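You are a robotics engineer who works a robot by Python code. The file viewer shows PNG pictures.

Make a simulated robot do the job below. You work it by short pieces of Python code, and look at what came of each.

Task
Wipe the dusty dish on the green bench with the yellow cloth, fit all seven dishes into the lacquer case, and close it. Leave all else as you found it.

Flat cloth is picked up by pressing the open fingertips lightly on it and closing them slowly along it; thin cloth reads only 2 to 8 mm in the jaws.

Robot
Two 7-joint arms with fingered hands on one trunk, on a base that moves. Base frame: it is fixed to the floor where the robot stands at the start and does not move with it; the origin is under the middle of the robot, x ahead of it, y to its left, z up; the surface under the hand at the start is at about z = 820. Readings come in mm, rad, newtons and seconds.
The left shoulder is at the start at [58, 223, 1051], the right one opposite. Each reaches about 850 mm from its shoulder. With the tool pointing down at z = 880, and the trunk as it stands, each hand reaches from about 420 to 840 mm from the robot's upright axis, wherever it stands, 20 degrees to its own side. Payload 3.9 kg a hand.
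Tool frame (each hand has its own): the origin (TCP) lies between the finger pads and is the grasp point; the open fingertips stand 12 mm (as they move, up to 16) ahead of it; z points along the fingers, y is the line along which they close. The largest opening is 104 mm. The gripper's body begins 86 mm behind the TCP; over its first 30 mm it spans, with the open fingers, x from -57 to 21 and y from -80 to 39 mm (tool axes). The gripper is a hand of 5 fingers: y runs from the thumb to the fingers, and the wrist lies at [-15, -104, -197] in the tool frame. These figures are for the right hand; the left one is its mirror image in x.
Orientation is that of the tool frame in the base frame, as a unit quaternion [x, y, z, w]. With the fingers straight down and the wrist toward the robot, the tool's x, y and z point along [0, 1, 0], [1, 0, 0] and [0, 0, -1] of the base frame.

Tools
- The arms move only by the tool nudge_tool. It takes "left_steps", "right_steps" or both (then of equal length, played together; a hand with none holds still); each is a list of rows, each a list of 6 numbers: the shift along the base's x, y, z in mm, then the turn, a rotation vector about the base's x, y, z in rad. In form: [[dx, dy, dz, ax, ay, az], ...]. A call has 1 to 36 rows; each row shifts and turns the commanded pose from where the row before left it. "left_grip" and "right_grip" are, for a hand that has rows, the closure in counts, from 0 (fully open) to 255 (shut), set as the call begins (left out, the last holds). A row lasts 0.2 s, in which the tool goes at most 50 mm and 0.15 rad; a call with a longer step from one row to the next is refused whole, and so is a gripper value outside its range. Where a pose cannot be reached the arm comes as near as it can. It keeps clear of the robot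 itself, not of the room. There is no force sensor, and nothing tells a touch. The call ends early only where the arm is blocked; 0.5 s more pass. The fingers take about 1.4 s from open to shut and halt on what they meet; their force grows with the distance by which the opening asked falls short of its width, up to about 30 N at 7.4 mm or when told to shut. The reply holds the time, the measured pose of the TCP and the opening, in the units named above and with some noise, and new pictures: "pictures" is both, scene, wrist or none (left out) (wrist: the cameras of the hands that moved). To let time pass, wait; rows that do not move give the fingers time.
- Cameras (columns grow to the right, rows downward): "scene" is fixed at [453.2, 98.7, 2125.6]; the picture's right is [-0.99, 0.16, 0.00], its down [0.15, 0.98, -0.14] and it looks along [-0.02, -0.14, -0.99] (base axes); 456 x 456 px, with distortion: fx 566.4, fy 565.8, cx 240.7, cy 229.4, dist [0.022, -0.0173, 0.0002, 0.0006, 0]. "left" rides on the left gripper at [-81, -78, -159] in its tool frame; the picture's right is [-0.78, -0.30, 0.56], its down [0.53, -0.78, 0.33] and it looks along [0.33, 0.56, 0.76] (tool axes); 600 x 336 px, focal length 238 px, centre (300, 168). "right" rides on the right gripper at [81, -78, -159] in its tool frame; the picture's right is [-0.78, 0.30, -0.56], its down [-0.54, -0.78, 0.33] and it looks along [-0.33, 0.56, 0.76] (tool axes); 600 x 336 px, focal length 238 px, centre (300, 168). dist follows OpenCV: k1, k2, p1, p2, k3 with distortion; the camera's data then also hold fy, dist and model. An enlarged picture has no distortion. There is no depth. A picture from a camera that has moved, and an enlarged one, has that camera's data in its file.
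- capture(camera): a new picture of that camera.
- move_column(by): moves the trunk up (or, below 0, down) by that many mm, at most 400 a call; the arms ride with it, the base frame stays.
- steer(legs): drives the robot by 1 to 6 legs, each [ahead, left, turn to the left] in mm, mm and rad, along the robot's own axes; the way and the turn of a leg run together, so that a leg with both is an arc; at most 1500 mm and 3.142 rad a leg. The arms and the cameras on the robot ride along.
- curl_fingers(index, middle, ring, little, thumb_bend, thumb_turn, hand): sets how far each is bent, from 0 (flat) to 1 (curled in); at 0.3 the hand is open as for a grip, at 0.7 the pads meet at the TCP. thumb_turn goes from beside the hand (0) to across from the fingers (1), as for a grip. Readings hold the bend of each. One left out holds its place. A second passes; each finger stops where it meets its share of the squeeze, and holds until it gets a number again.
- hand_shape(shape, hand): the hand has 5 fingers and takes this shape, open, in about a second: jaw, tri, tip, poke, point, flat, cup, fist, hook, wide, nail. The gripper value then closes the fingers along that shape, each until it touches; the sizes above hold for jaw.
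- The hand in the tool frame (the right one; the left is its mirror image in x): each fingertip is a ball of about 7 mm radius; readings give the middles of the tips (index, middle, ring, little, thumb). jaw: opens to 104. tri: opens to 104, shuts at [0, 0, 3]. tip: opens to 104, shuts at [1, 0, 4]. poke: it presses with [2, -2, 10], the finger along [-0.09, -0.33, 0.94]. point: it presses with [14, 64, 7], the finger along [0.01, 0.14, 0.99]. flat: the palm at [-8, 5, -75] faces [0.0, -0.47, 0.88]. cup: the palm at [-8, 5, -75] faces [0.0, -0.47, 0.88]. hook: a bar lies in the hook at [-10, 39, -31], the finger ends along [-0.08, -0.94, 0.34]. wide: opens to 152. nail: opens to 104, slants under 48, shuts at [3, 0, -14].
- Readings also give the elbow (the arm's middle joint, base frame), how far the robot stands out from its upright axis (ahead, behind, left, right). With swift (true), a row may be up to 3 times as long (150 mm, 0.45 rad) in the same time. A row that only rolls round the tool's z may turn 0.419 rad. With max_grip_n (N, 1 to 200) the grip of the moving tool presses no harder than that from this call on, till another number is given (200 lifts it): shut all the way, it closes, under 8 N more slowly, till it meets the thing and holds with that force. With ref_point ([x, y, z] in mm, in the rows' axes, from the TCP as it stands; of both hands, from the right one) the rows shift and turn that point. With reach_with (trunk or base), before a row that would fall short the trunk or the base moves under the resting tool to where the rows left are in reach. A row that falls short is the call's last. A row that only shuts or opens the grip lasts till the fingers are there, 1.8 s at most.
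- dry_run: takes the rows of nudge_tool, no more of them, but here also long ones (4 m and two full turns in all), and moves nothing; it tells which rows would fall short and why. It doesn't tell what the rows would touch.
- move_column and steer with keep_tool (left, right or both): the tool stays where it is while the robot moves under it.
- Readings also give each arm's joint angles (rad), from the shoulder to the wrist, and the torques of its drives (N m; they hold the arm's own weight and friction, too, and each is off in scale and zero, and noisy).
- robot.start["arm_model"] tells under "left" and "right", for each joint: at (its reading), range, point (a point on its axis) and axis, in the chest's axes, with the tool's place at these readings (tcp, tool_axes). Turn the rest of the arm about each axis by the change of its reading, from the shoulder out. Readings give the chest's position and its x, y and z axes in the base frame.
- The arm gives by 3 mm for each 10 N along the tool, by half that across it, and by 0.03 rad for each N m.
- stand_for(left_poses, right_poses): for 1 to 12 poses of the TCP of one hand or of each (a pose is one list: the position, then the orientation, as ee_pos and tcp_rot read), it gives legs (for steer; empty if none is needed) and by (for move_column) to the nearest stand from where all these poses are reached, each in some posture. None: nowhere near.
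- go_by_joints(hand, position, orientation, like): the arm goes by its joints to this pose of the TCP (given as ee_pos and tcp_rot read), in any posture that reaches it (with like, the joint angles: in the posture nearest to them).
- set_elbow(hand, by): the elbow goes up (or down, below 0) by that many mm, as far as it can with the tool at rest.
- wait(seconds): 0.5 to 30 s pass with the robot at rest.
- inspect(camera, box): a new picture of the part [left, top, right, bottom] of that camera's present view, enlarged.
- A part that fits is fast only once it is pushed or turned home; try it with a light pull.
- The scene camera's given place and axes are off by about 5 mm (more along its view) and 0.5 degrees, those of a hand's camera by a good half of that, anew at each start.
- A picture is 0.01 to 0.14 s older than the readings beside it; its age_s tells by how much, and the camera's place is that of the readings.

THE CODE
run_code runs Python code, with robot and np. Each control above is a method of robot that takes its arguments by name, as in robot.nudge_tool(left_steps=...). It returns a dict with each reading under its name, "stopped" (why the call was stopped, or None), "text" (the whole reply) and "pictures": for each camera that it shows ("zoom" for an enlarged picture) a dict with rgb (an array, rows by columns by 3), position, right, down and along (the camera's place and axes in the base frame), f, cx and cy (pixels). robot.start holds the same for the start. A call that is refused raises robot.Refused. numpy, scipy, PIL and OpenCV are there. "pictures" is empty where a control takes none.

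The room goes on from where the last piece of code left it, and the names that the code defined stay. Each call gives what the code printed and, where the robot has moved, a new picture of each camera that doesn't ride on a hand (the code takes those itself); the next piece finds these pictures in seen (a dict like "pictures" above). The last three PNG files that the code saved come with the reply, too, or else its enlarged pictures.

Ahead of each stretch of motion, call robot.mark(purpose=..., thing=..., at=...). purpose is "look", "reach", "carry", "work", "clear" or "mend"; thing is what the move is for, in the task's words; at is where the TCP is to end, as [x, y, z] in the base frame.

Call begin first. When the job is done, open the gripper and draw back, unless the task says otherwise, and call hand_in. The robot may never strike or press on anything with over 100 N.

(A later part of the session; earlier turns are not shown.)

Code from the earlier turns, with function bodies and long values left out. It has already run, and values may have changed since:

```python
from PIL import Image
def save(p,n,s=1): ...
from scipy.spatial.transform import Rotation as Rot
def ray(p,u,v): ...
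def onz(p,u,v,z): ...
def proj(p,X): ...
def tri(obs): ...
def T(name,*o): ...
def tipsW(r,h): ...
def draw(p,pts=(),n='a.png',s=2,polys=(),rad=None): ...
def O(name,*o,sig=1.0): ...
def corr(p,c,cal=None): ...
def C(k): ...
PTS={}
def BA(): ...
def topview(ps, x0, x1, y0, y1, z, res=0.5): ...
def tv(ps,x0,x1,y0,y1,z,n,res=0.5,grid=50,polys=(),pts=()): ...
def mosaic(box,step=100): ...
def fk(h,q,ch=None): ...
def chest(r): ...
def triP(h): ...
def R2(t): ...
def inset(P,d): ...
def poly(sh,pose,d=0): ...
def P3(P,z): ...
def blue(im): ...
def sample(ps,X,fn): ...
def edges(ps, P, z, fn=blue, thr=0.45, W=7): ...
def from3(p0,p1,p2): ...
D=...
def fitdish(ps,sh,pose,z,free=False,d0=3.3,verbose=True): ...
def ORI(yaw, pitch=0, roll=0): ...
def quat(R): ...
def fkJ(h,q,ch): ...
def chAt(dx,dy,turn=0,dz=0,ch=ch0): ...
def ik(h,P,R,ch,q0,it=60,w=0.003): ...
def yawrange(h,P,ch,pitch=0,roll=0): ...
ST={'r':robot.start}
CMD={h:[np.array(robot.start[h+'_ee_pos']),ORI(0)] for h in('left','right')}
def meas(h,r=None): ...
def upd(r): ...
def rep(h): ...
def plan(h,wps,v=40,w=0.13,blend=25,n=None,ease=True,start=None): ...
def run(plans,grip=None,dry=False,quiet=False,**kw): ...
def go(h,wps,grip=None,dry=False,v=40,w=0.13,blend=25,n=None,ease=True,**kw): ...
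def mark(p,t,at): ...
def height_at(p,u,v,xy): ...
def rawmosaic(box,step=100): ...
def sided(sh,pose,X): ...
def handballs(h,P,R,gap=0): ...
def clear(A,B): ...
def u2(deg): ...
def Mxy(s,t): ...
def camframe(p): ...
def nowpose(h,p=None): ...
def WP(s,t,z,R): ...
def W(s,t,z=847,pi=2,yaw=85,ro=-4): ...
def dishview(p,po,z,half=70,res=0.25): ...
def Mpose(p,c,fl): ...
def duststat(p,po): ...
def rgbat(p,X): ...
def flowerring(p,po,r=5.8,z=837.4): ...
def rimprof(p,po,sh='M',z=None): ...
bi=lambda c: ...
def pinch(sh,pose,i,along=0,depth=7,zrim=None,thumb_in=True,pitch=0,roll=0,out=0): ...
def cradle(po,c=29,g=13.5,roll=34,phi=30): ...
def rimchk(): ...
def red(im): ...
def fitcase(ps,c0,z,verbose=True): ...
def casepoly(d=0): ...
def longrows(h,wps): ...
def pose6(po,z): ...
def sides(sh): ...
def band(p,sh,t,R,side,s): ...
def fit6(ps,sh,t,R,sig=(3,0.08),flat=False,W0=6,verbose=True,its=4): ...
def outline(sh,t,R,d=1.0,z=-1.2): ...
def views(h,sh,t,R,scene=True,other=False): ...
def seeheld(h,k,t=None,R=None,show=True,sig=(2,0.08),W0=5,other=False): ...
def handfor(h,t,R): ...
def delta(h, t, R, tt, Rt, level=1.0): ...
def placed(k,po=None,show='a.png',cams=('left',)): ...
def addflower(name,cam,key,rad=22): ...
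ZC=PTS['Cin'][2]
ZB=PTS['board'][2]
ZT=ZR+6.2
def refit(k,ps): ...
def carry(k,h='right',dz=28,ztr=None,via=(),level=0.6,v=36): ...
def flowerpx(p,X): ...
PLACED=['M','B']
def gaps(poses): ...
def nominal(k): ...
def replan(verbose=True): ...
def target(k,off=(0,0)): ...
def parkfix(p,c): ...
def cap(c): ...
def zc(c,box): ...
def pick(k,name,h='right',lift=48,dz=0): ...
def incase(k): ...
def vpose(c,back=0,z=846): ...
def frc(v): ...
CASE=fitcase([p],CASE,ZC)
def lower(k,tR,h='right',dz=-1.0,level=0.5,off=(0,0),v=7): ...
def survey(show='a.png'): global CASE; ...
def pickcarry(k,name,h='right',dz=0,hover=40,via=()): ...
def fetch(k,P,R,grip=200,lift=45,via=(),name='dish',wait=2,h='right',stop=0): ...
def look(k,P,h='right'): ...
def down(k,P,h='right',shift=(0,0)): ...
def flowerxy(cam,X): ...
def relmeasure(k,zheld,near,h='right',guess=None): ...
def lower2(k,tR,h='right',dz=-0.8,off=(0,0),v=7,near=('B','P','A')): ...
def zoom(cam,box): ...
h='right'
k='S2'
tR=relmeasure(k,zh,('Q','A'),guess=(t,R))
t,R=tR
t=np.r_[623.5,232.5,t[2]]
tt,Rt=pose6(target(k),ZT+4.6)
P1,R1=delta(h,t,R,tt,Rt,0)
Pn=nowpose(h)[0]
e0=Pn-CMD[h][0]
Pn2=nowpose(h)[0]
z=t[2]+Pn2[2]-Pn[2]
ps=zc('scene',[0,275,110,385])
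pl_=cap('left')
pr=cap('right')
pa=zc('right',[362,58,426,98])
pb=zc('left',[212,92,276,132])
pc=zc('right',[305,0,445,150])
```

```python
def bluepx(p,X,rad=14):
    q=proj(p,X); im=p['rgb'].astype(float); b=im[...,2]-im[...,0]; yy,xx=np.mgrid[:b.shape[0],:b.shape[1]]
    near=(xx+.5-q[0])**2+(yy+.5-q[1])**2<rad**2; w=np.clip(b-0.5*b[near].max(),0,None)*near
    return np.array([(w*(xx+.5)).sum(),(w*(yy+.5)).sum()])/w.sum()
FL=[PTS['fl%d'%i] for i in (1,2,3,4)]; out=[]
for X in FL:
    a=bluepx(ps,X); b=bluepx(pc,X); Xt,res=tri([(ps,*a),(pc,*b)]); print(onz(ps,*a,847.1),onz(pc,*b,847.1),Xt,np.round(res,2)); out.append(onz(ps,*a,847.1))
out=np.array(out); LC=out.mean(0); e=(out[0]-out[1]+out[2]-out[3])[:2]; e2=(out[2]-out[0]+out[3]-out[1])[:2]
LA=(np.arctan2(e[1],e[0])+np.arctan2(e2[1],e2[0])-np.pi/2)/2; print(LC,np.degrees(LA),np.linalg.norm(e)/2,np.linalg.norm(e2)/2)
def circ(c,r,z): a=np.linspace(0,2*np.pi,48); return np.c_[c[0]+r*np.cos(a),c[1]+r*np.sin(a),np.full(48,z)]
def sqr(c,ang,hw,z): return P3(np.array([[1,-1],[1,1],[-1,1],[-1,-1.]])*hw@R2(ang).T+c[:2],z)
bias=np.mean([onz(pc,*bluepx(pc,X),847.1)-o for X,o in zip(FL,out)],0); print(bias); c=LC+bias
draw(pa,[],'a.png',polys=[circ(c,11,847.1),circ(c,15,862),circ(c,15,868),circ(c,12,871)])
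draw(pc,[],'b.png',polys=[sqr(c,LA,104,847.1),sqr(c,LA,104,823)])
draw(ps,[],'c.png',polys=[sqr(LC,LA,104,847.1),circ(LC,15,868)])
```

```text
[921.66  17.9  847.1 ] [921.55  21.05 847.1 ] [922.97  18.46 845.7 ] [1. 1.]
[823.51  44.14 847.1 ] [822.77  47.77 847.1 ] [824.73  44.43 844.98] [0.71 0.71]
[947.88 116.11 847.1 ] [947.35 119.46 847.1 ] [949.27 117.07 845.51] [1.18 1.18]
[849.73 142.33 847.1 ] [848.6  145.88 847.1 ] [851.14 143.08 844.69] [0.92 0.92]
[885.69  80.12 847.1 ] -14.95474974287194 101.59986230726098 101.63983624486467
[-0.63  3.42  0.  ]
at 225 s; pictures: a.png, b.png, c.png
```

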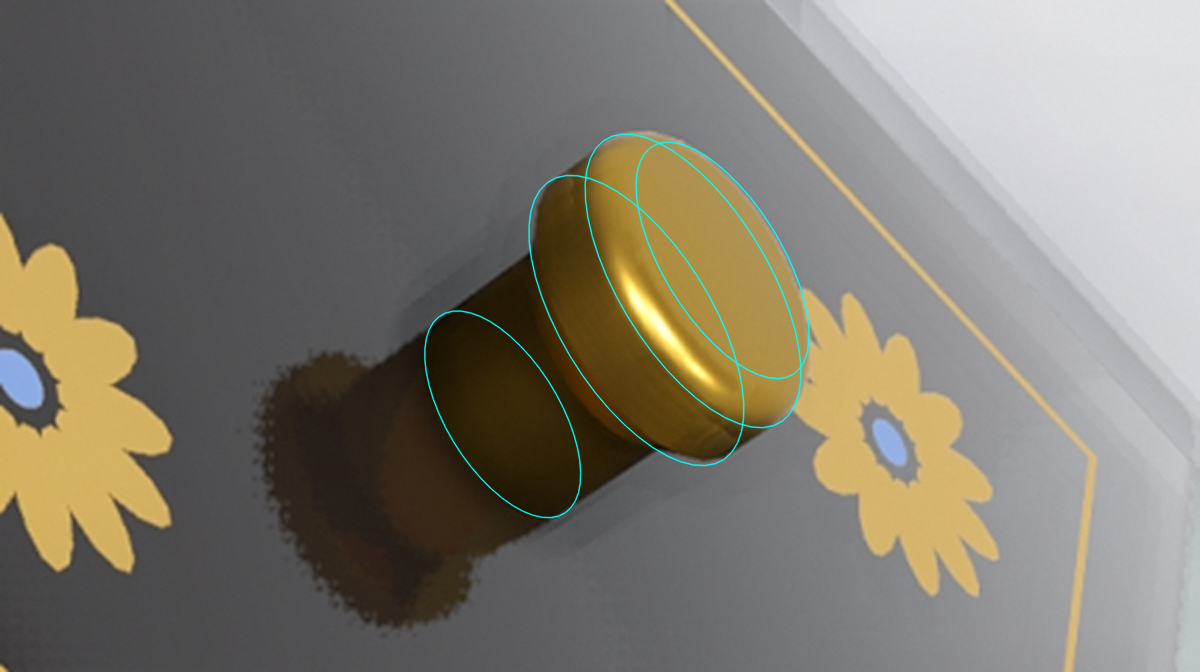

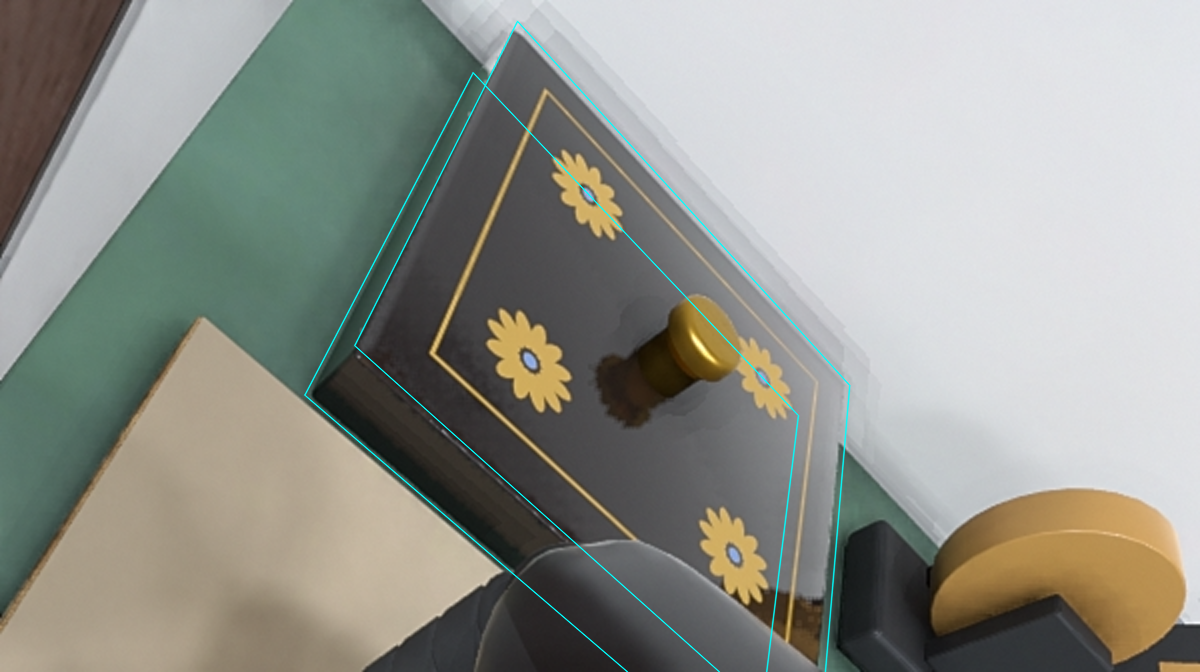

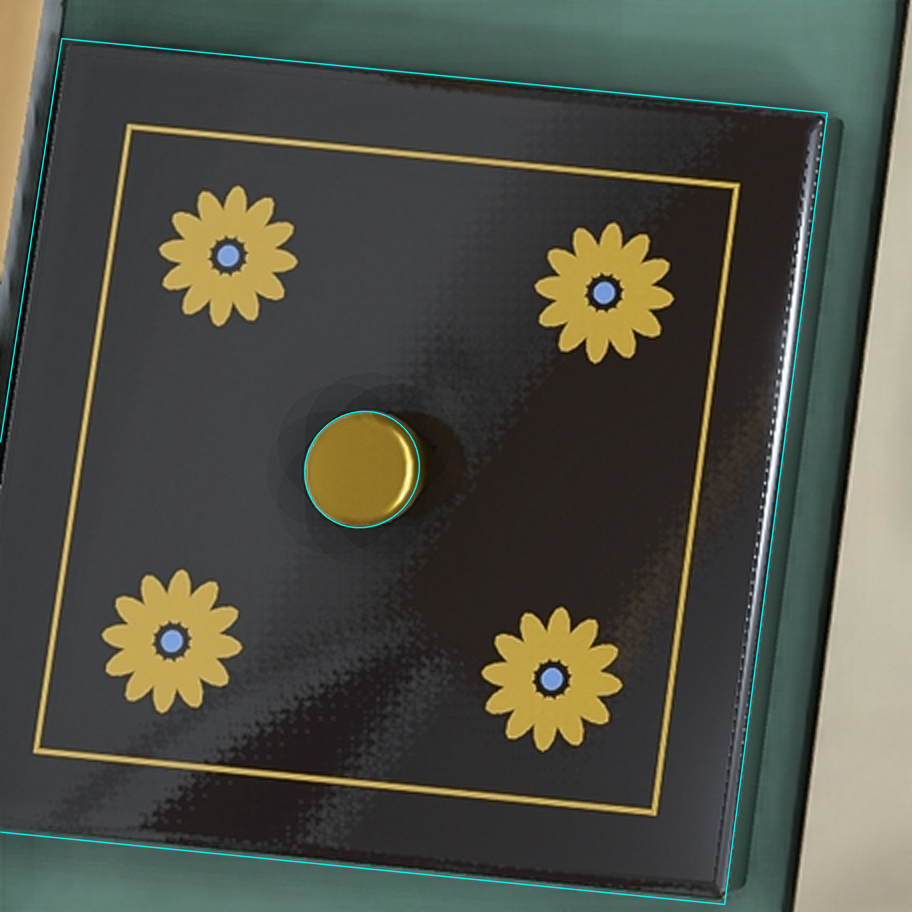

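```python
ZL=846.8
for yaw in (0,10,20,30):
  for pit in (5,):
    Rk=ORI(yaw,pit); Pk=np.r_[LC[:2],ZL+10.5]-Rk@[0,0,3.3]
    Pc=np.r_[CASE[:2],ZL+10.5+21]
    wps=[(CMD[h][0]+[0,0,50],CMD[h][1]),(Pk+[0,0,55],Rk),(Pk,Rk),(Pk+[-15,4,65],Rk),(Pc+[0,0,45],Rk),(Pc,Rk)]
    rows=[]; pp,pr_=CMD[h]
    for P,Rw in wps: rows.append(np.r_[P-pp,Rot.from_matrix(Rw@pr_.T).as_rotvec()].tolist()); pp,pr_=P,Rw
    print(yaw,pit,robot.dry_run(right_steps=rows)['text'])
```

```text
0 5 right hand would fall short: row 2, 3 (row 2: the arm is stretched; short by 4.0 mm and 0.0 rad; another posture of the arm reaches the last pose; with reach_with the robot looks for a place from which the rows are in reach)
right fingertips at the last pose, as now bent (base frame): [[543.0, 212.0, 877.0], [543.0, 195.0, 876.0], [528.0, 179.0, 944.0], [527.0, 167.0, 949.0], [530.0, 204.0, 877.0]]
10 5 right hand would fall short: row 2, 3 (row 2: the arm is stretched; short by 5.0 mm and 0.0 rad; another posture of the arm reaches the last pose; with reach_with the robot looks for a place from which the rows are in reach)
right fingertips at the last pose, as now bent (base frame): [[542.0, 213.0, 877.0], [545.0, 197.0, 876.0], [533.0, 178.0, 944.0], [533.0, 166.0, 949.0], [530.0, 203.0, 877.0]]
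20 5 right hand would fall short: row 2, 3 (row 2: the arm is stretched; short by 12.0 mm and 0.017 rad; another posture of the arm reaches the last pose; with reach_with the robot looks for a place from which the rows are in reach)
right fingertips at the last pose, as now bent (base frame): [[540.0, 214.0, 877.0], [546.0, 198.0, 876.0], [538.0, 177.0, 944.0], [540.0, 166.0, 949.0], [531.0, 202.0, 877.0]]
30 5 right hand would fall short: row 2, 3, 4 (row 2: the arm is stretched; short by 22.0 mm and 0.052 rad; another posture of the arm reaches the last pose; with reach_with the robot looks for a place from which the rows are in reach)
right fingertips at the last pose, as now bent (base frame): [[539.0, 214.0, 877.0], [547.0, 199.0, 876.0], [542.0, 178.0, 944.0], [547.0, 167.0, 949.0], [531.0, 201.0, 877.0]]
at 225 s; pictures: scene
```

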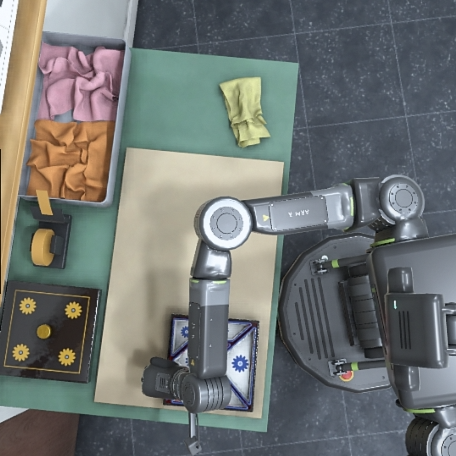

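```python
for yaw in (-5,2):
  for pit in (7,9,11,13):
    Rk=ORI(yaw,pit); Pk=np.r_[LC[:2],ZL+10.5]-Rk@[0,0,3.3]
    Pc=np.r_[CASE[:2],ZL+10.5+21]
    wps=[(CMD[h][0]+[0,0,50],CMD[h][1]),(Pk+[0,0,40],Rk),(Pk,Rk),(Pk+[-15,4,65],Rk),(Pc+[0,0,45],Rk),(Pc,Rk)]
    print(yaw,pit,robot.dry_run(right_steps=longrows(h,wps))['text'].split('\n')[0])
r=ST['r']; print({k:v for k,v in r.items() if k not in('pictures','text')})
print(robot.stand_for(right_poses=[list(np.r_[np.r_[LC[:2],ZL+14],quat(ORI(2,5))]),list(np.r_[np.r_[LC[:2],ZL+60],quat(ORI(2,5))]),list(np.r_[CASE[:2],ZL+35,quat(ORI(2,5))])])['text'])
```

```text
-5 7 every row is in reach
-5 9 every row is in reach
-5 11 every row is in reach
-5 13 every row is in reach
2 7 every row is in reach
2 9 every row is in reach
2 11 every row is in reach
2 13 every row is in reach
{'stopped': None, 'time_s': 225.0, 'left_ee_pos': [626.2, 406.4, 945.6], 'left_tcp_rot': [0.985, 0.156, 0.008, 0.068], 'left_grip_width': 18.3, 'left_shape': 'tri', 'left_bend': [0.62, 0.62, 0.95, 0.96, 0.63, 1.0], 'left_fingertips': [[-8.6, 16.8, 4.4], [8.6, 17.3, 4.2], [25.4, -6.7, -55.1], [36.6, -8.5, -61.0], [-0.2, -18.2, 2.8]], 'left_joint angles': [1.943, 1.005, -1.614, 1.513, 2.227, -1.14, -0.833], 'left_joint torques': [13.63, -1.54, 6.4, -0.66, 0.49, 0.53, 0.14], 'left_elbow': [326.2, 664.3, 1089.2], 'right_ee_pos': [636.4, 230.0, 867.2], 'right_tcp_rot': [0.787, 0.616, -0.015, -0.022], 'right_grip_width': 0.3, 'right_shape': 'tri', 'right_bend': [0.71, 0.71, 1.0, 1.0, 0.68, 1.0], 'right_fingertips': [[7.7, 5.6, 2.8], [-9.7, 4.6, 4.3], [-24.9, -3.7, -65.5], [-36.7, -4.7, -70.7], [0.6, -8.6, 1.8]], 'right_joint angles': [1.934, 0.082, -1.749, 1.487, 1.183, -1.475, 1.691], 'right_joint torques': [17.14, 0.6, 6.09, -1.98, -0.75, 0.02, -0.05], 'right_elbow':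 [462.8, -57.9, 1111.3], "right joints allow a turn about the tool's z of": [1.222, -2.618], 'trunk travel left (down, up)': [-174.0, 217.0], 'robot x, y, heading': [82.7, 173.4, 0.001], 'stands out': [609.0, 423.0, 556.0, 290.0], 'chest position': [101.9, 176.0, 1056.5], 'chest axes': [[0.9854, 0.0012, -0.1704], [-0.0015, 1.0, -0.0017], [0.1704, 0.002, 0.9854]]}
legs: [[0.0, 0.0, 0.524]]
by: -100.0
at 225 s; pictures: scene
```

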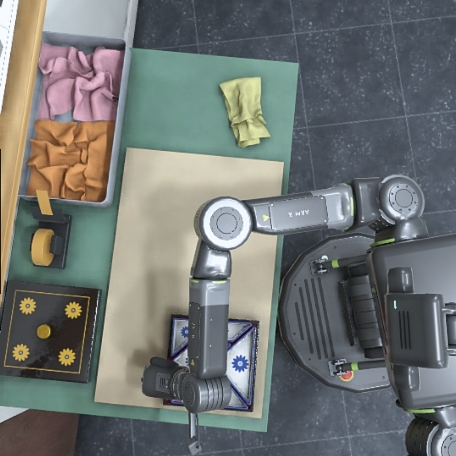

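```python
P0_,R0_=CMD[h]
mark('clear','small triangular dish',P0_+[0,0,36])
r1,e1=plan(h,[(P0_+[0,0,36],R0_)],v=12,ease=True)
r=run({h:([[0,0,0.3,0,0,0],[0,0,0.5,0,0,0]]+r1,(e1[0]+[0,0,0.8],e1[1]))},{h:226})
D['S2']=('S',target('S2'))
save(zoom(h,[200,110,400,300]),'a.png',2); save(zoom('left',[320,0,530,165]),'b.png',2)
ps_=views(h,'S',*pose6(D['S2'][1],ZT),scene=False,other=True); t,R=fit6(ps_,'S',*pose6(D['S2'][1],ZT),sig=(2,0.08),W0=4)
for kk in ('Q',):
    ps_=views(h,D[kk][0],*pose6(D[kk][1],ZT),scene=False,other=True); fit6(ps_,D[kk][0],*pose6(D[kk][1],ZT),sig=(2,0.08),W0=3)
```

```text
right pos [635.6 229.5 905.1] err [ 0.12 -1.01  1.5 ] rot mrad [ 3.59 -0.06 -1.2 ] w 10.4 t 227.4 stop None
S t [623.78 235.05 867.1 ] yaw 163.2 tilt [1.34 0.77] med 0.53 [(0, 0, 12), (0, 1, 21), (0, 2, 14), (1, 0, 18), (1, 1, 29), (1, 2, 10)]
Q t [580.7  197.52 864.41] yaw 30.7 tilt [2.15 2.79] med 0.76 [(0, 0, 17), (0, 1, 20), (0, 2, 8), (0, 3, 16), (1, 0, 20), (1, 1, 13), (1, 2, 13), (1, 3, 13)]
at 227 s; pictures: scene, a.png, b.png
```

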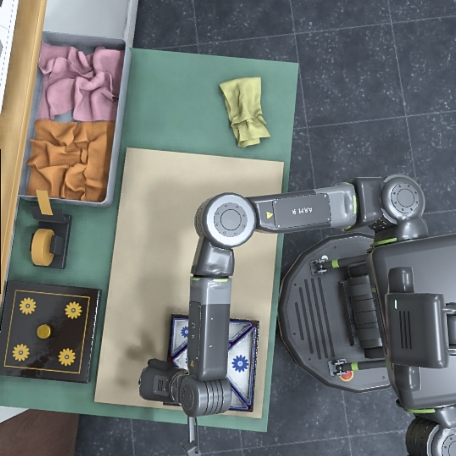

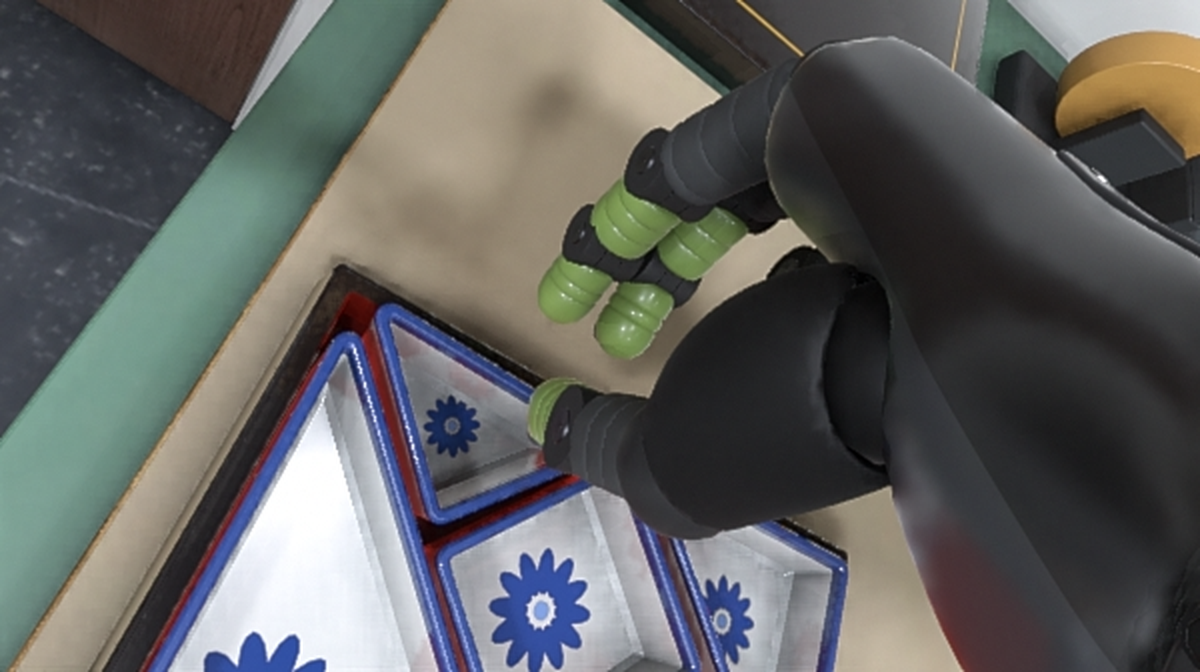

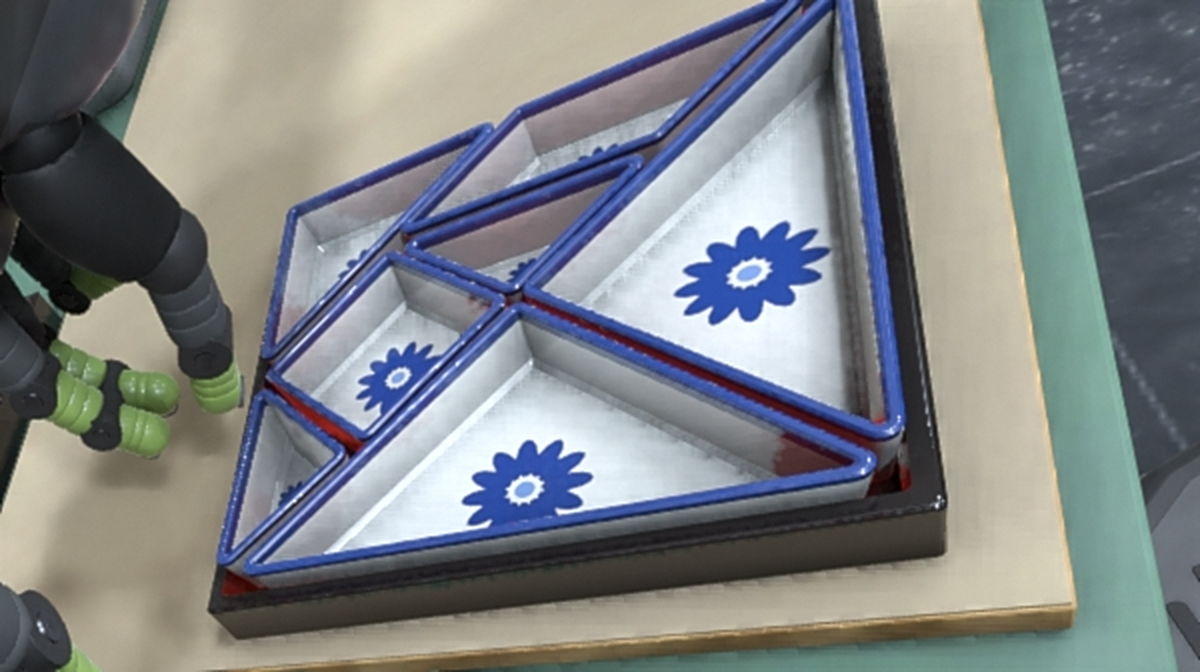

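```python
X=np.r_[target('S2')[:2],ZT]
pr=cap('right'); q=proj(pr,X); pa=zc('right',[q[0]-45,q[1]-36,q[0]+45,q[1]+36]); save(pa,'a.png',2)
pl_=cap('left'); q=proj(pl_,X); pb=zc('left',[q[0]-40,q[1]-32,q[0]+50,q[1]+32]); save(pb,'b.png',2)
```

```text
at 227 s; pictures: a.png, b.png
```

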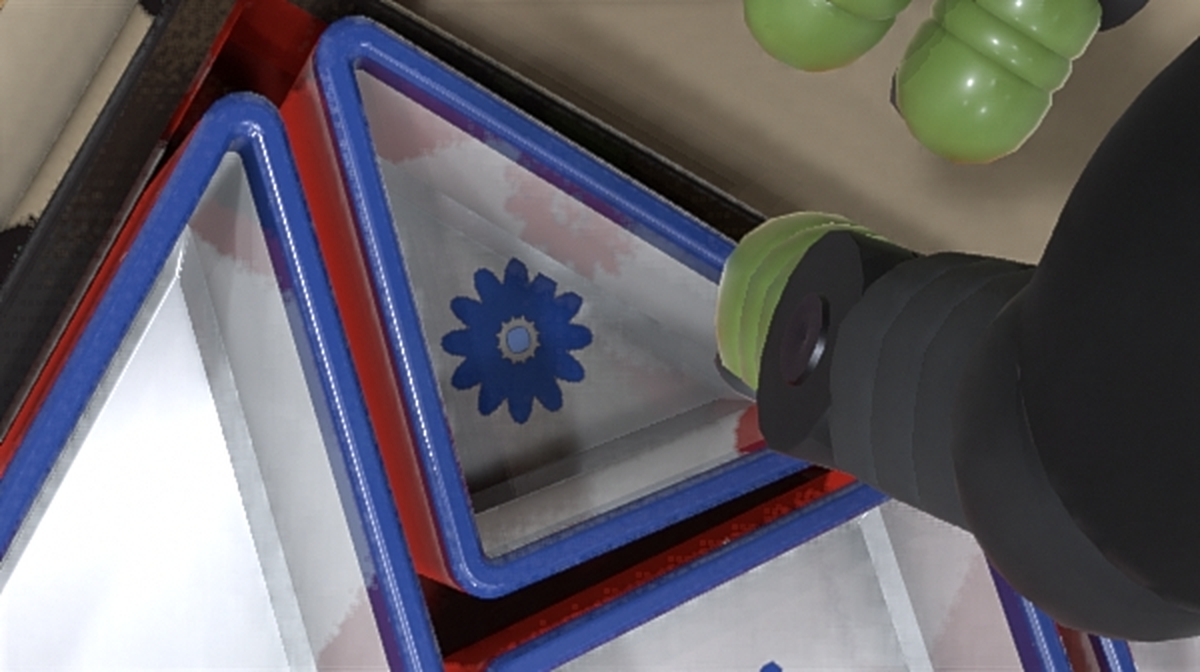

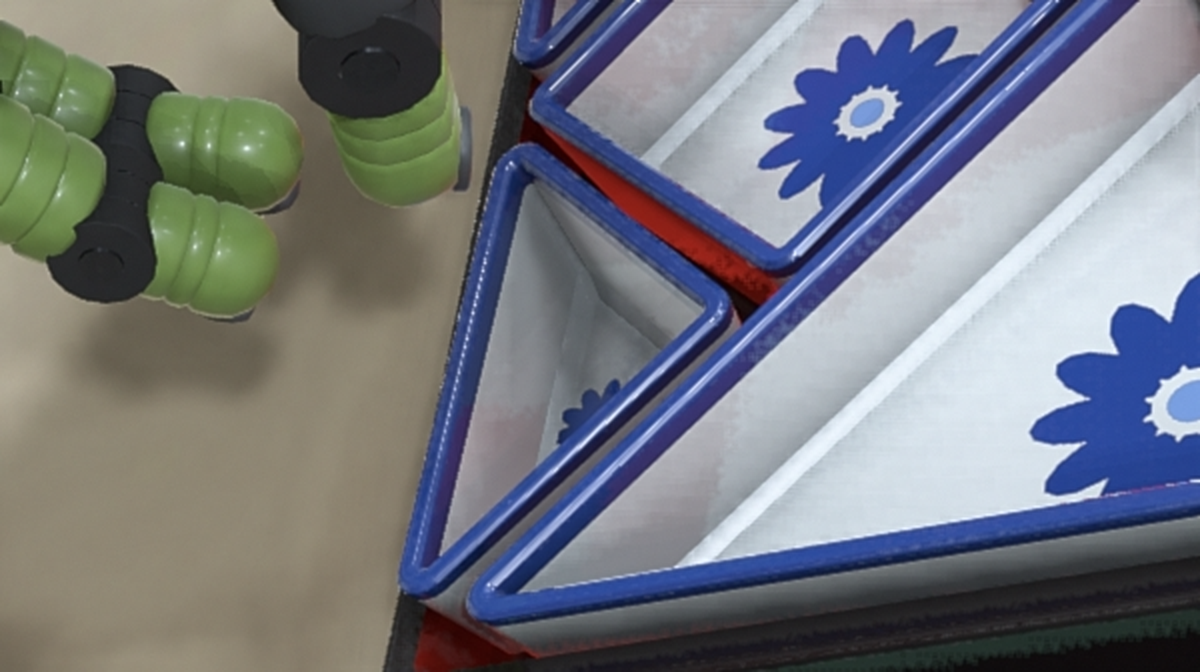

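```python
for nme,a,b in [('S2 left corner',(346,36),(419,579)),('S2 apex',(475,578),(715,301)),('A corner',(243,112),(489,603))]:
    X,res=tri([(pa,a[0]/2,a[1]/2),(pb,b[0]/2,b[1]/2)]); print(nme,X,np.round(res,2))
```

```text
S2 left corner [644.17 266.15 865.82] [0.65 0.65]
S2 apex [598.64 243.48 868.29] [0.47 0.47]
A corner [634.89 273.54 864.66] [0.66 0.66]
at 227 s; pictures: none, as the robot has not moved
```

```python
ia=topview([pa],570,670,170,290,ZT-1,0.15); ib=topview([pb],570,670,170,290,ZT-1,0.15)
def bl(im): im=im.astype(float); return np.clip((im[...,2]-(im[...,0]+im[...,1])/2)*3.5,0,255).astype(np.uint8)
Image.fromarray(np.dstack([bl(ia),bl(ib),bl(ib)])).save('a.png')
Image.fromarray(np.hstack([ia,ib])).save('b.png')
```

```text
at 227 s; pictures: a.png, b.png
```

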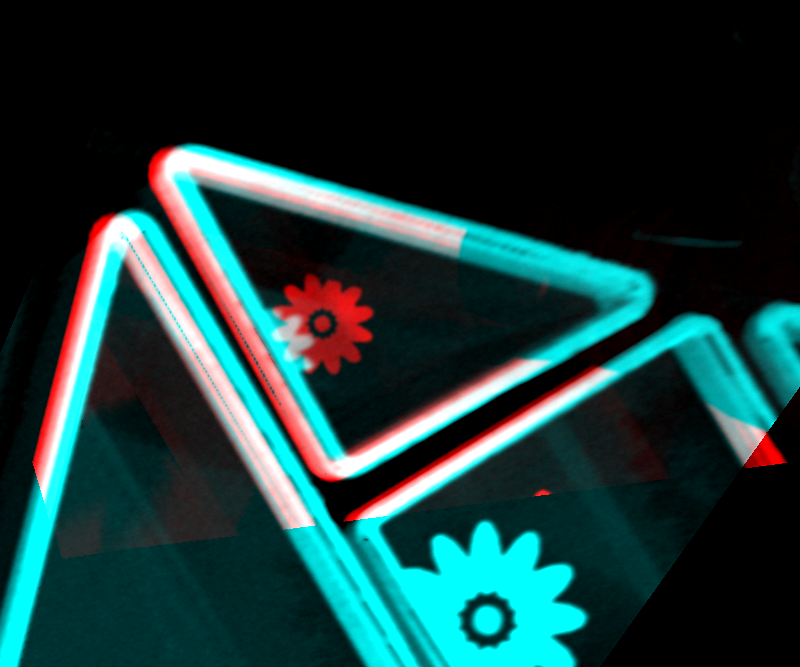

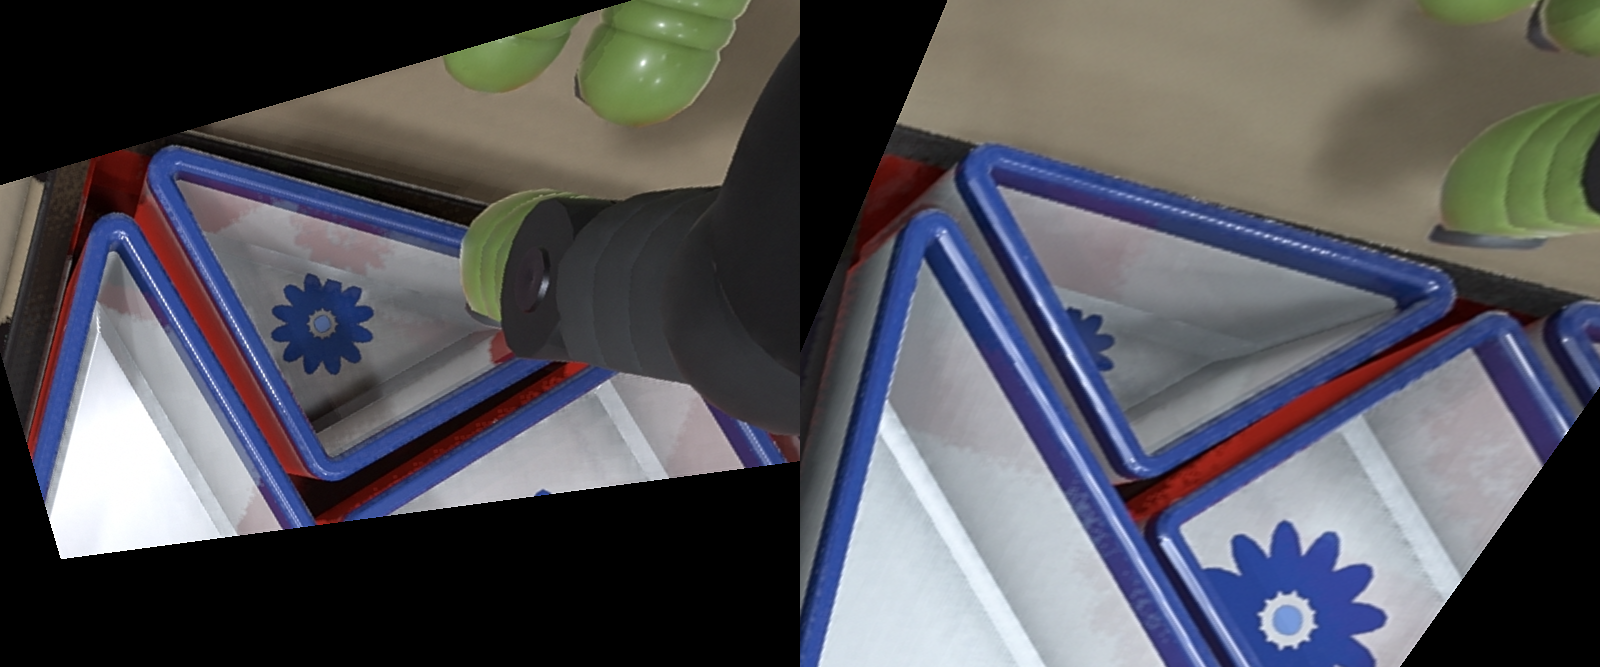

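```python
PLACED.append('S2')
Rk=ORI(1,9); Pk=np.r_[LC[:2],ZL+12]-Rk@[0,0,3.3]
P0_,R0_=CMD[h]
pl=plan(h,[(Pk+[-12,6,50],Rk),(Pk+[0,0,30],Rk)],v=36,w=0.12,blend=16)
res=run({h:pl},dry=True)
if 'every row' in res['text']:
    mark('reach','lid of the lacquer case',Pk); r=run({h:pl},{h:135})
    print(r['right_fingertips'],r['right_elbow'],r['right_joint angles'])
    Pn,Rn=nowpose(h); tp=np.array(r[h+'_fingertips'])@Rn.T+Pn; print('off',Pn-Pk); print(tp[[0,1,4]]-np.r_[LC[:2],ZL])
    pr=cap('right'); q=proj(pr,np.r_[LC[:2],ZL+20]); pa=zc('right',[q[0]-130,q[1]-90,q[0]+130,q[1]+90]); draw(pa,tp[[0,1,4]],'b.png',rad=7,polys=[circ(LC,11,ZL),circ(LC,15,ZL+15),circ(LC,15,ZL+21),sqr(LC,LA,103,ZL)])
    survey()
```

```text
10 rows: every row is in reach
right fingertips at the last pose, as now bent (base frame): [[898.0, 88.0, 891.0], [898.0, 70.0, 891.0], [869.0, 53.0, 947.0], [868.0, 41.0, 953.0], [871.0, 78.0, 888.0]]
right pos [886.6  76.8 892. ] err [ 1.42 -3.31 -0.06] rot mrad [-0.25 -0.16  3.82] w 46.8 t 230.3 stop None
[[8.6, 31.2, 4.0], [-9.0, 31.5, 3.7], [-25.5, -7.0, -55.3], [-36.7, -7.8, -62.4], [0.0, -32.7, 3.2]] [466.1, -52.8, 1065.9] [1.792, 0.073, -1.637, 0.511, 1.26, -0.864, 0.56]
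off [ 1.54 -4.12 29.64]
[[ 32.28   5.12  45.89]
 [ 32.9  -12.47  46.21]
 [-30.75  -4.78  36.57]]
case [538.44 205.49] ang -13.89 half 91.67 rms 0.02 [ 7  2  1 24]
M [ 2.05 -0.13] 1.59 | B [-2.55 -0.33] 0.20 | A [-2.79  2.23] -0.35 | P [ 0.72 -2.04] 0.73 | S1 [-1.77  0.35] 0.94 | Q [-1.9   1.79] 0.26 | S2 [1.16 2.43] -1.91 | 
B-wall -0.0/0.5 B-S1 2.6/2.0 B-P 6.0/5.5 A-S2 3.9/5.2 A-Q 3.3/2.7 A-wall 1.1/0.1 A-B 4.4/3.3 M-wall 0.2/2.2 M-Q 4.7/5.9 M-P 2.5/3.3 M-wall 1.3/3.2 S2-wall 2.8/0.5 Q-S2 3.4/5.2 Q-S1 3.1/2.5 P-wall 0.0/0.9 P-S1 4.3/4.0
at 230 s; pictures: scene, b.png, a.png
```

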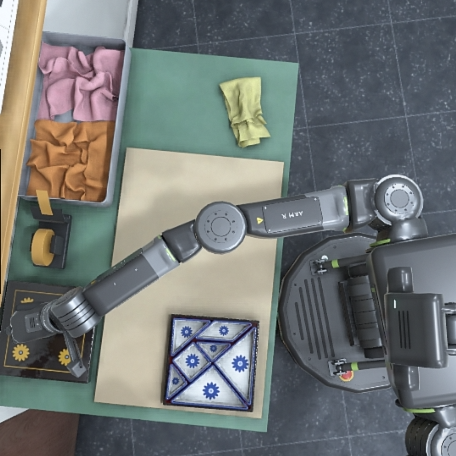

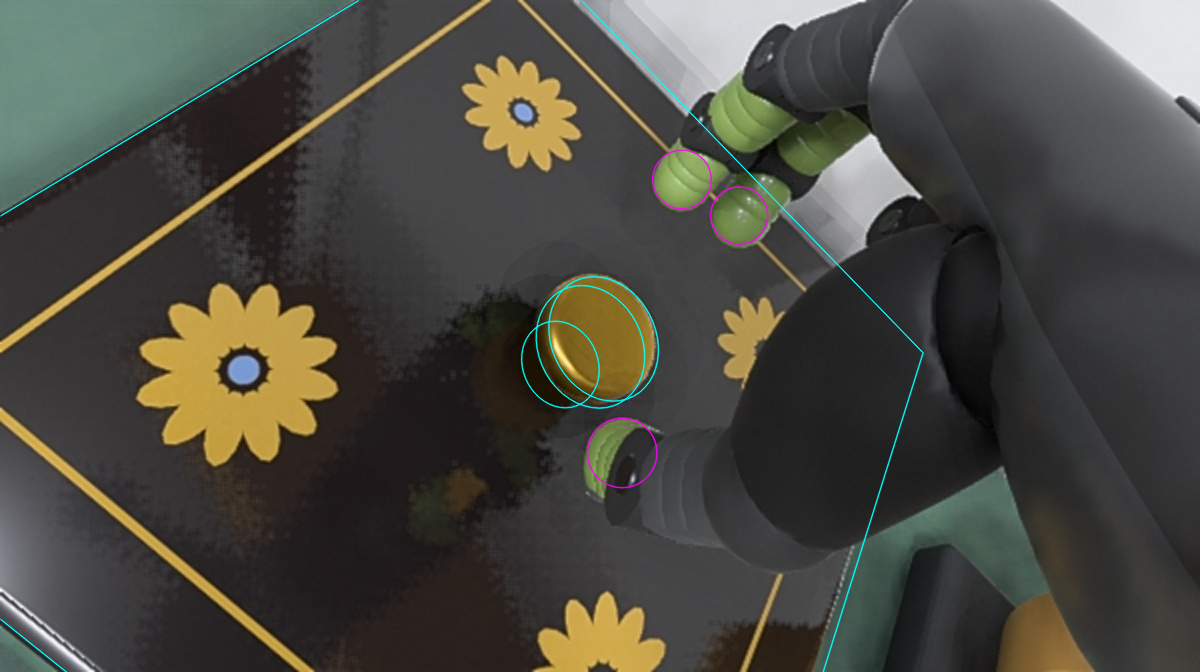

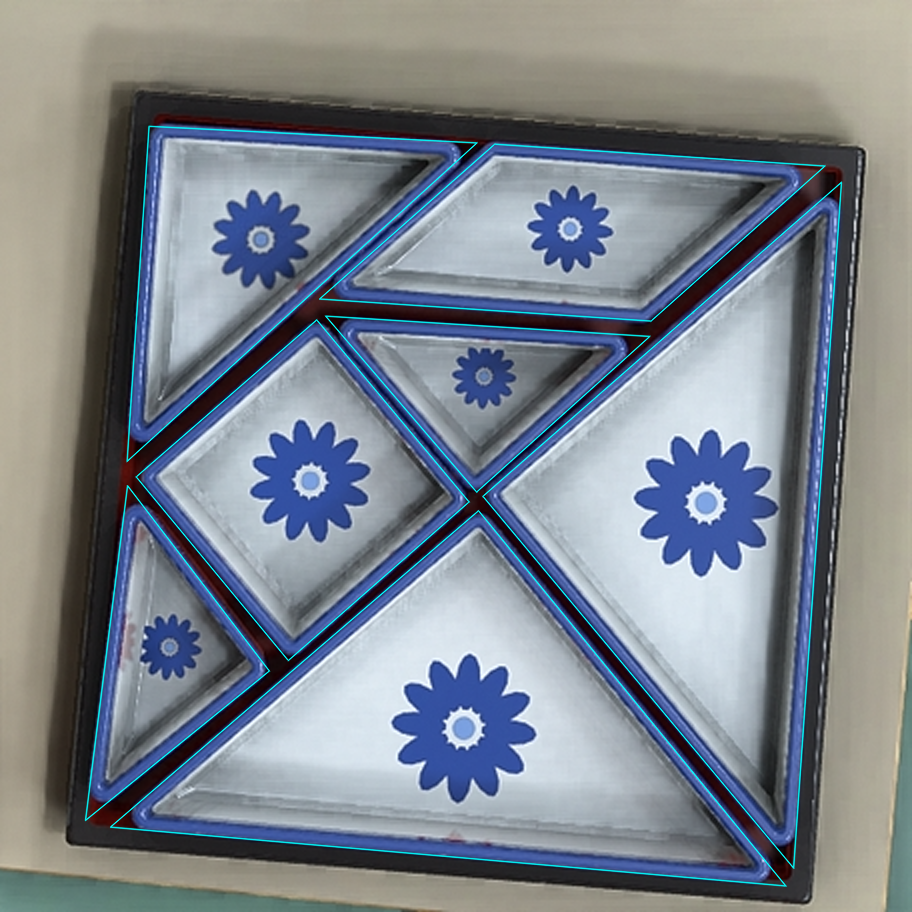

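```python
psc=zc('scene',[155,303,265,413]); plf=zc('left',[320,0,530,165])
for kk in PLACED:
    t,R=fit6([psc,plf],D[kk][0],*pose6(D[kk][1],ZT),sig=(3,0.08),W0=2,verbose=False); print(kk,t,np.degrees(Rot.from_matrix(R@pose6(D[kk][1],ZT)[1].T).as_rotvec()).round(1))
LF=np.array([[1,-1],[-1,-1],[1,1],[-1,1.]])*50.8
def lidflowers(t,R): return t+np.c_[LF,np.zeros(4)]@R.T
tL,RL=pose6([LC[0],LC[1],LA],847.1)
for X in lidflowers(tL,RL)[[1,2,3]]:
    q=proj(cap('right'),X); p=zc('right',[q[0]-30,q[1]-17,q[0]+30,q[1]+17]); a=bluepx(p,X,rad=60); print(X,onz(p,*a,ZL)-X)
tv([psc],420,660,85,325,ZC,'a.png',res=0.25,grid=0,polys=[sqr(CASE,CASE[2],97.8,ZC)[:,:2]])
draw(plf,[],'b.png',polys=[sqr(CASE,CASE[2],97.8,ZC),sqr(CASE,CASE[2],97.8,ZB)])
```

```text
M [583.96 132.16 865.05] [ 1.6 -0.9  0. ]
B [477.7  220.06 864.88] [-0.7  0.5 -0.1]
A [550.4  266.37 864.98] [-0.6 -0.2  0.1]
P [500.6  142.94 865.87] [ 3.4 -1.9 -0.1]
S1 [529.49 176.8  866.22] [ 5.2 -1.1  0.1]
Q [580.76 196.9  864.71] [-1.6  0.7 -0.1]
S2 [623.48 233.47 865.53] [-1.  -3.5  0.1]
[823.51  44.15 847.1 ] [ 0.14  1.42 -0.3 ]
[947.88 116.09 847.1 ] [ 0.23  1.2  -0.3 ]
[849.72 142.31 847.1 ] [ 0.03  1.2  -0.3 ]
at 230 s; pictures: a.png, b.png
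```

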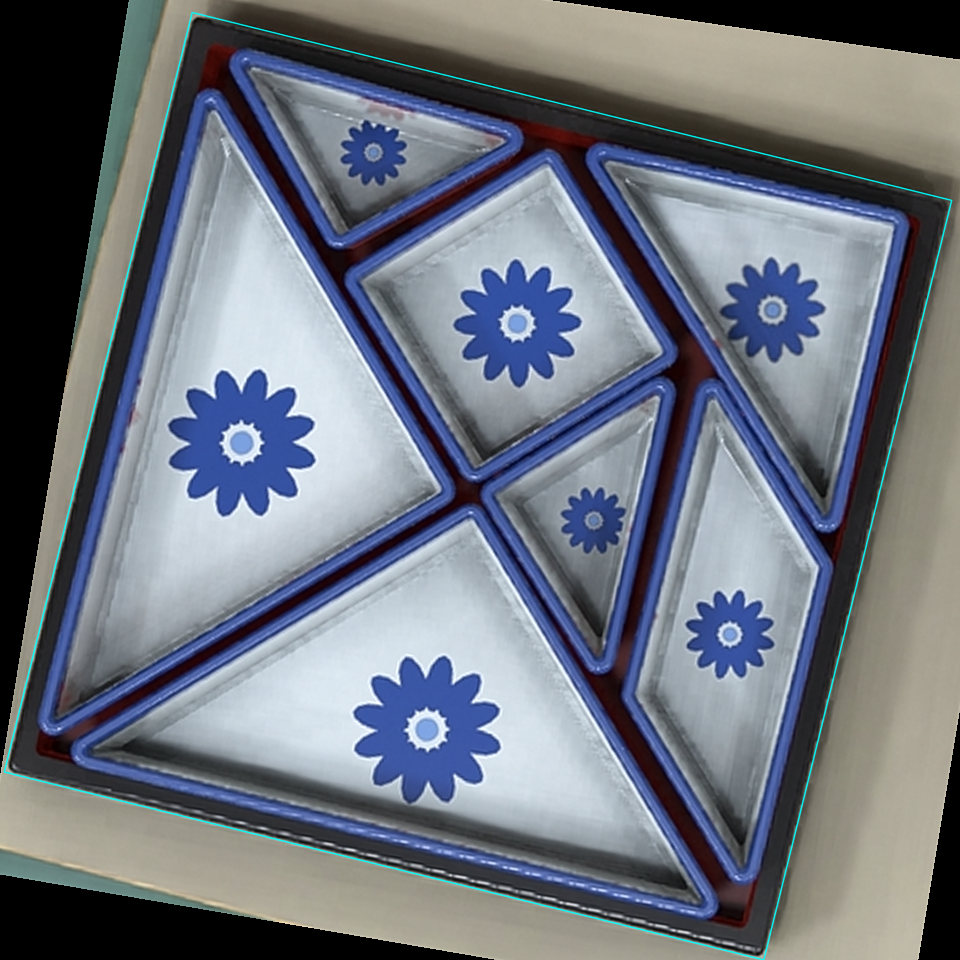

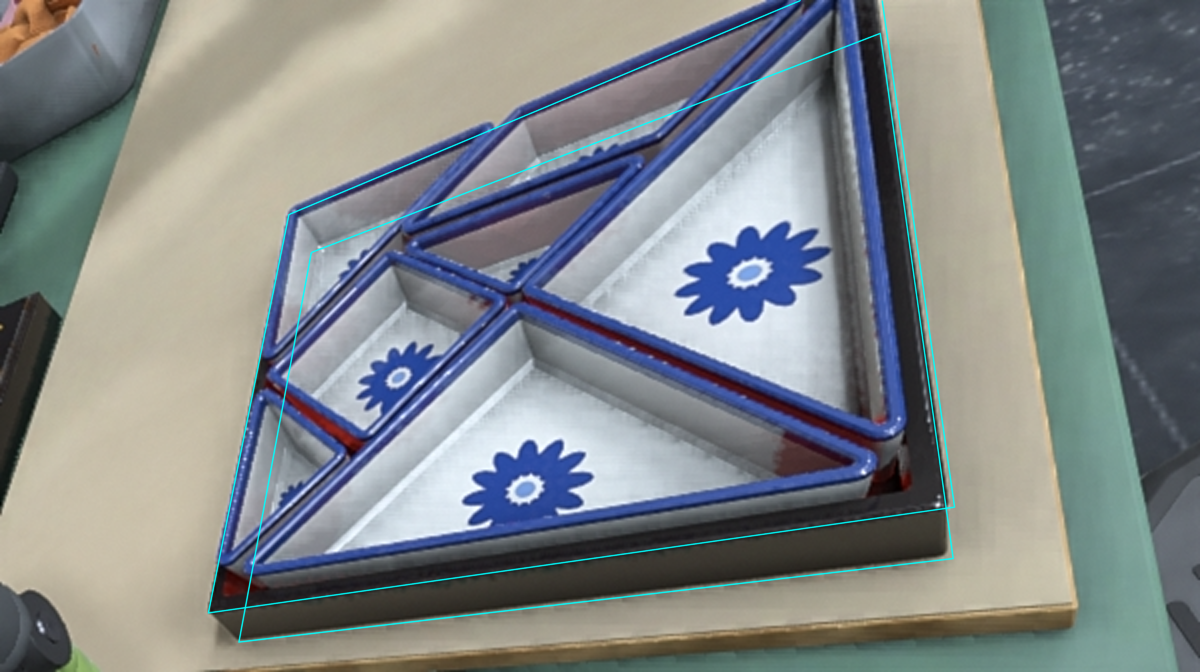

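```python
Rk=ORI(1,7.3); KN=LC[:2]+[0.1,1.2]; Pk=np.r_[KN,ZL+11.8]-Rk@[0,0,3.3]
e=nowpose(h)[0]-CMD[h][0]; print(e)
Pc=Pk-e*[0.7,0.7,1]
pl=plan(h,[(Pc+[0,0,20],Rk),(Pc,Rk)],v=9,w=0.03,blend=4)
res=run({h:pl},dry=True)
def lookknob():
    r=ST['r']; print(r['right_elbow'],r['right_joint angles'])
    Pn,Rn=nowpose(h); tp=np.array(r[h+'_fingertips'])@Rn.T+Pn; print('off',Pn-Pk); print(tp[[0,1,4]]-np.r_[LC[:2],ZL])
    pr=cap('right')
    for X in lidflowers(tL,RL)[[1,2,3]]:
        q=proj(pr,X); p=zc('right',[q[0]-30,q[1]-17,q[0]+30,q[1]+17]); a=bluepx(p,X,rad=60); print(onz(p,*a,ZL)-X)
    q=proj(pr,np.r_[LC[:2],ZL+20]); pa=zc('right',[q[0]-90,q[1]-60,q[0]+90,q[1]+60]); draw(pa,tp[[0,1,4]],'b.png',rad=7,polys=[circ(LC,11,ZL),circ(LC,15,ZL+15),circ(LC,15,ZL+21),sqr(LC,LA,103,ZL)])
    save(zoom('left',[205,85,285,135]),'a.png',2)
if 'every row' in res['text']:
    r=run({h:pl},{h:150}); lookknob()
```

```text
[ 1.54 -4.12 -0.36]
6 rows: every row is in reach
right fingertips at the last pose, as now bent (base frame): [[915.0, 92.0, 863.0], [915.0, 74.0, 863.0], [870.0, 57.0, 918.0], [869.0, 45.0, 924.0], [851.0, 82.0, 856.0]]
right pos [884.9  84.1 863. ] err [ 0.61 -0.1   0.76] rot mrad [2.87 1.45 3.99] w 40.1 t 232.1 stop None
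[467.7, -35.2, 1050.2] [1.745, 0.017, -1.616, 0.415, 1.269, -0.85, 0.511]
off [-1.07  3.31  1.94]
[[ 26.88  13.64  16.83]
 [ 27.88  -4.05  16.72]
 [-29.75   4.9   10.11]]
[-0.58  2.19 -0.3 ]
[ 0.05  2.03 -0.3 ]
[-0.53  1.77 -0.3 ]
at 232 s; pictures: scene, b.png, a.png
```

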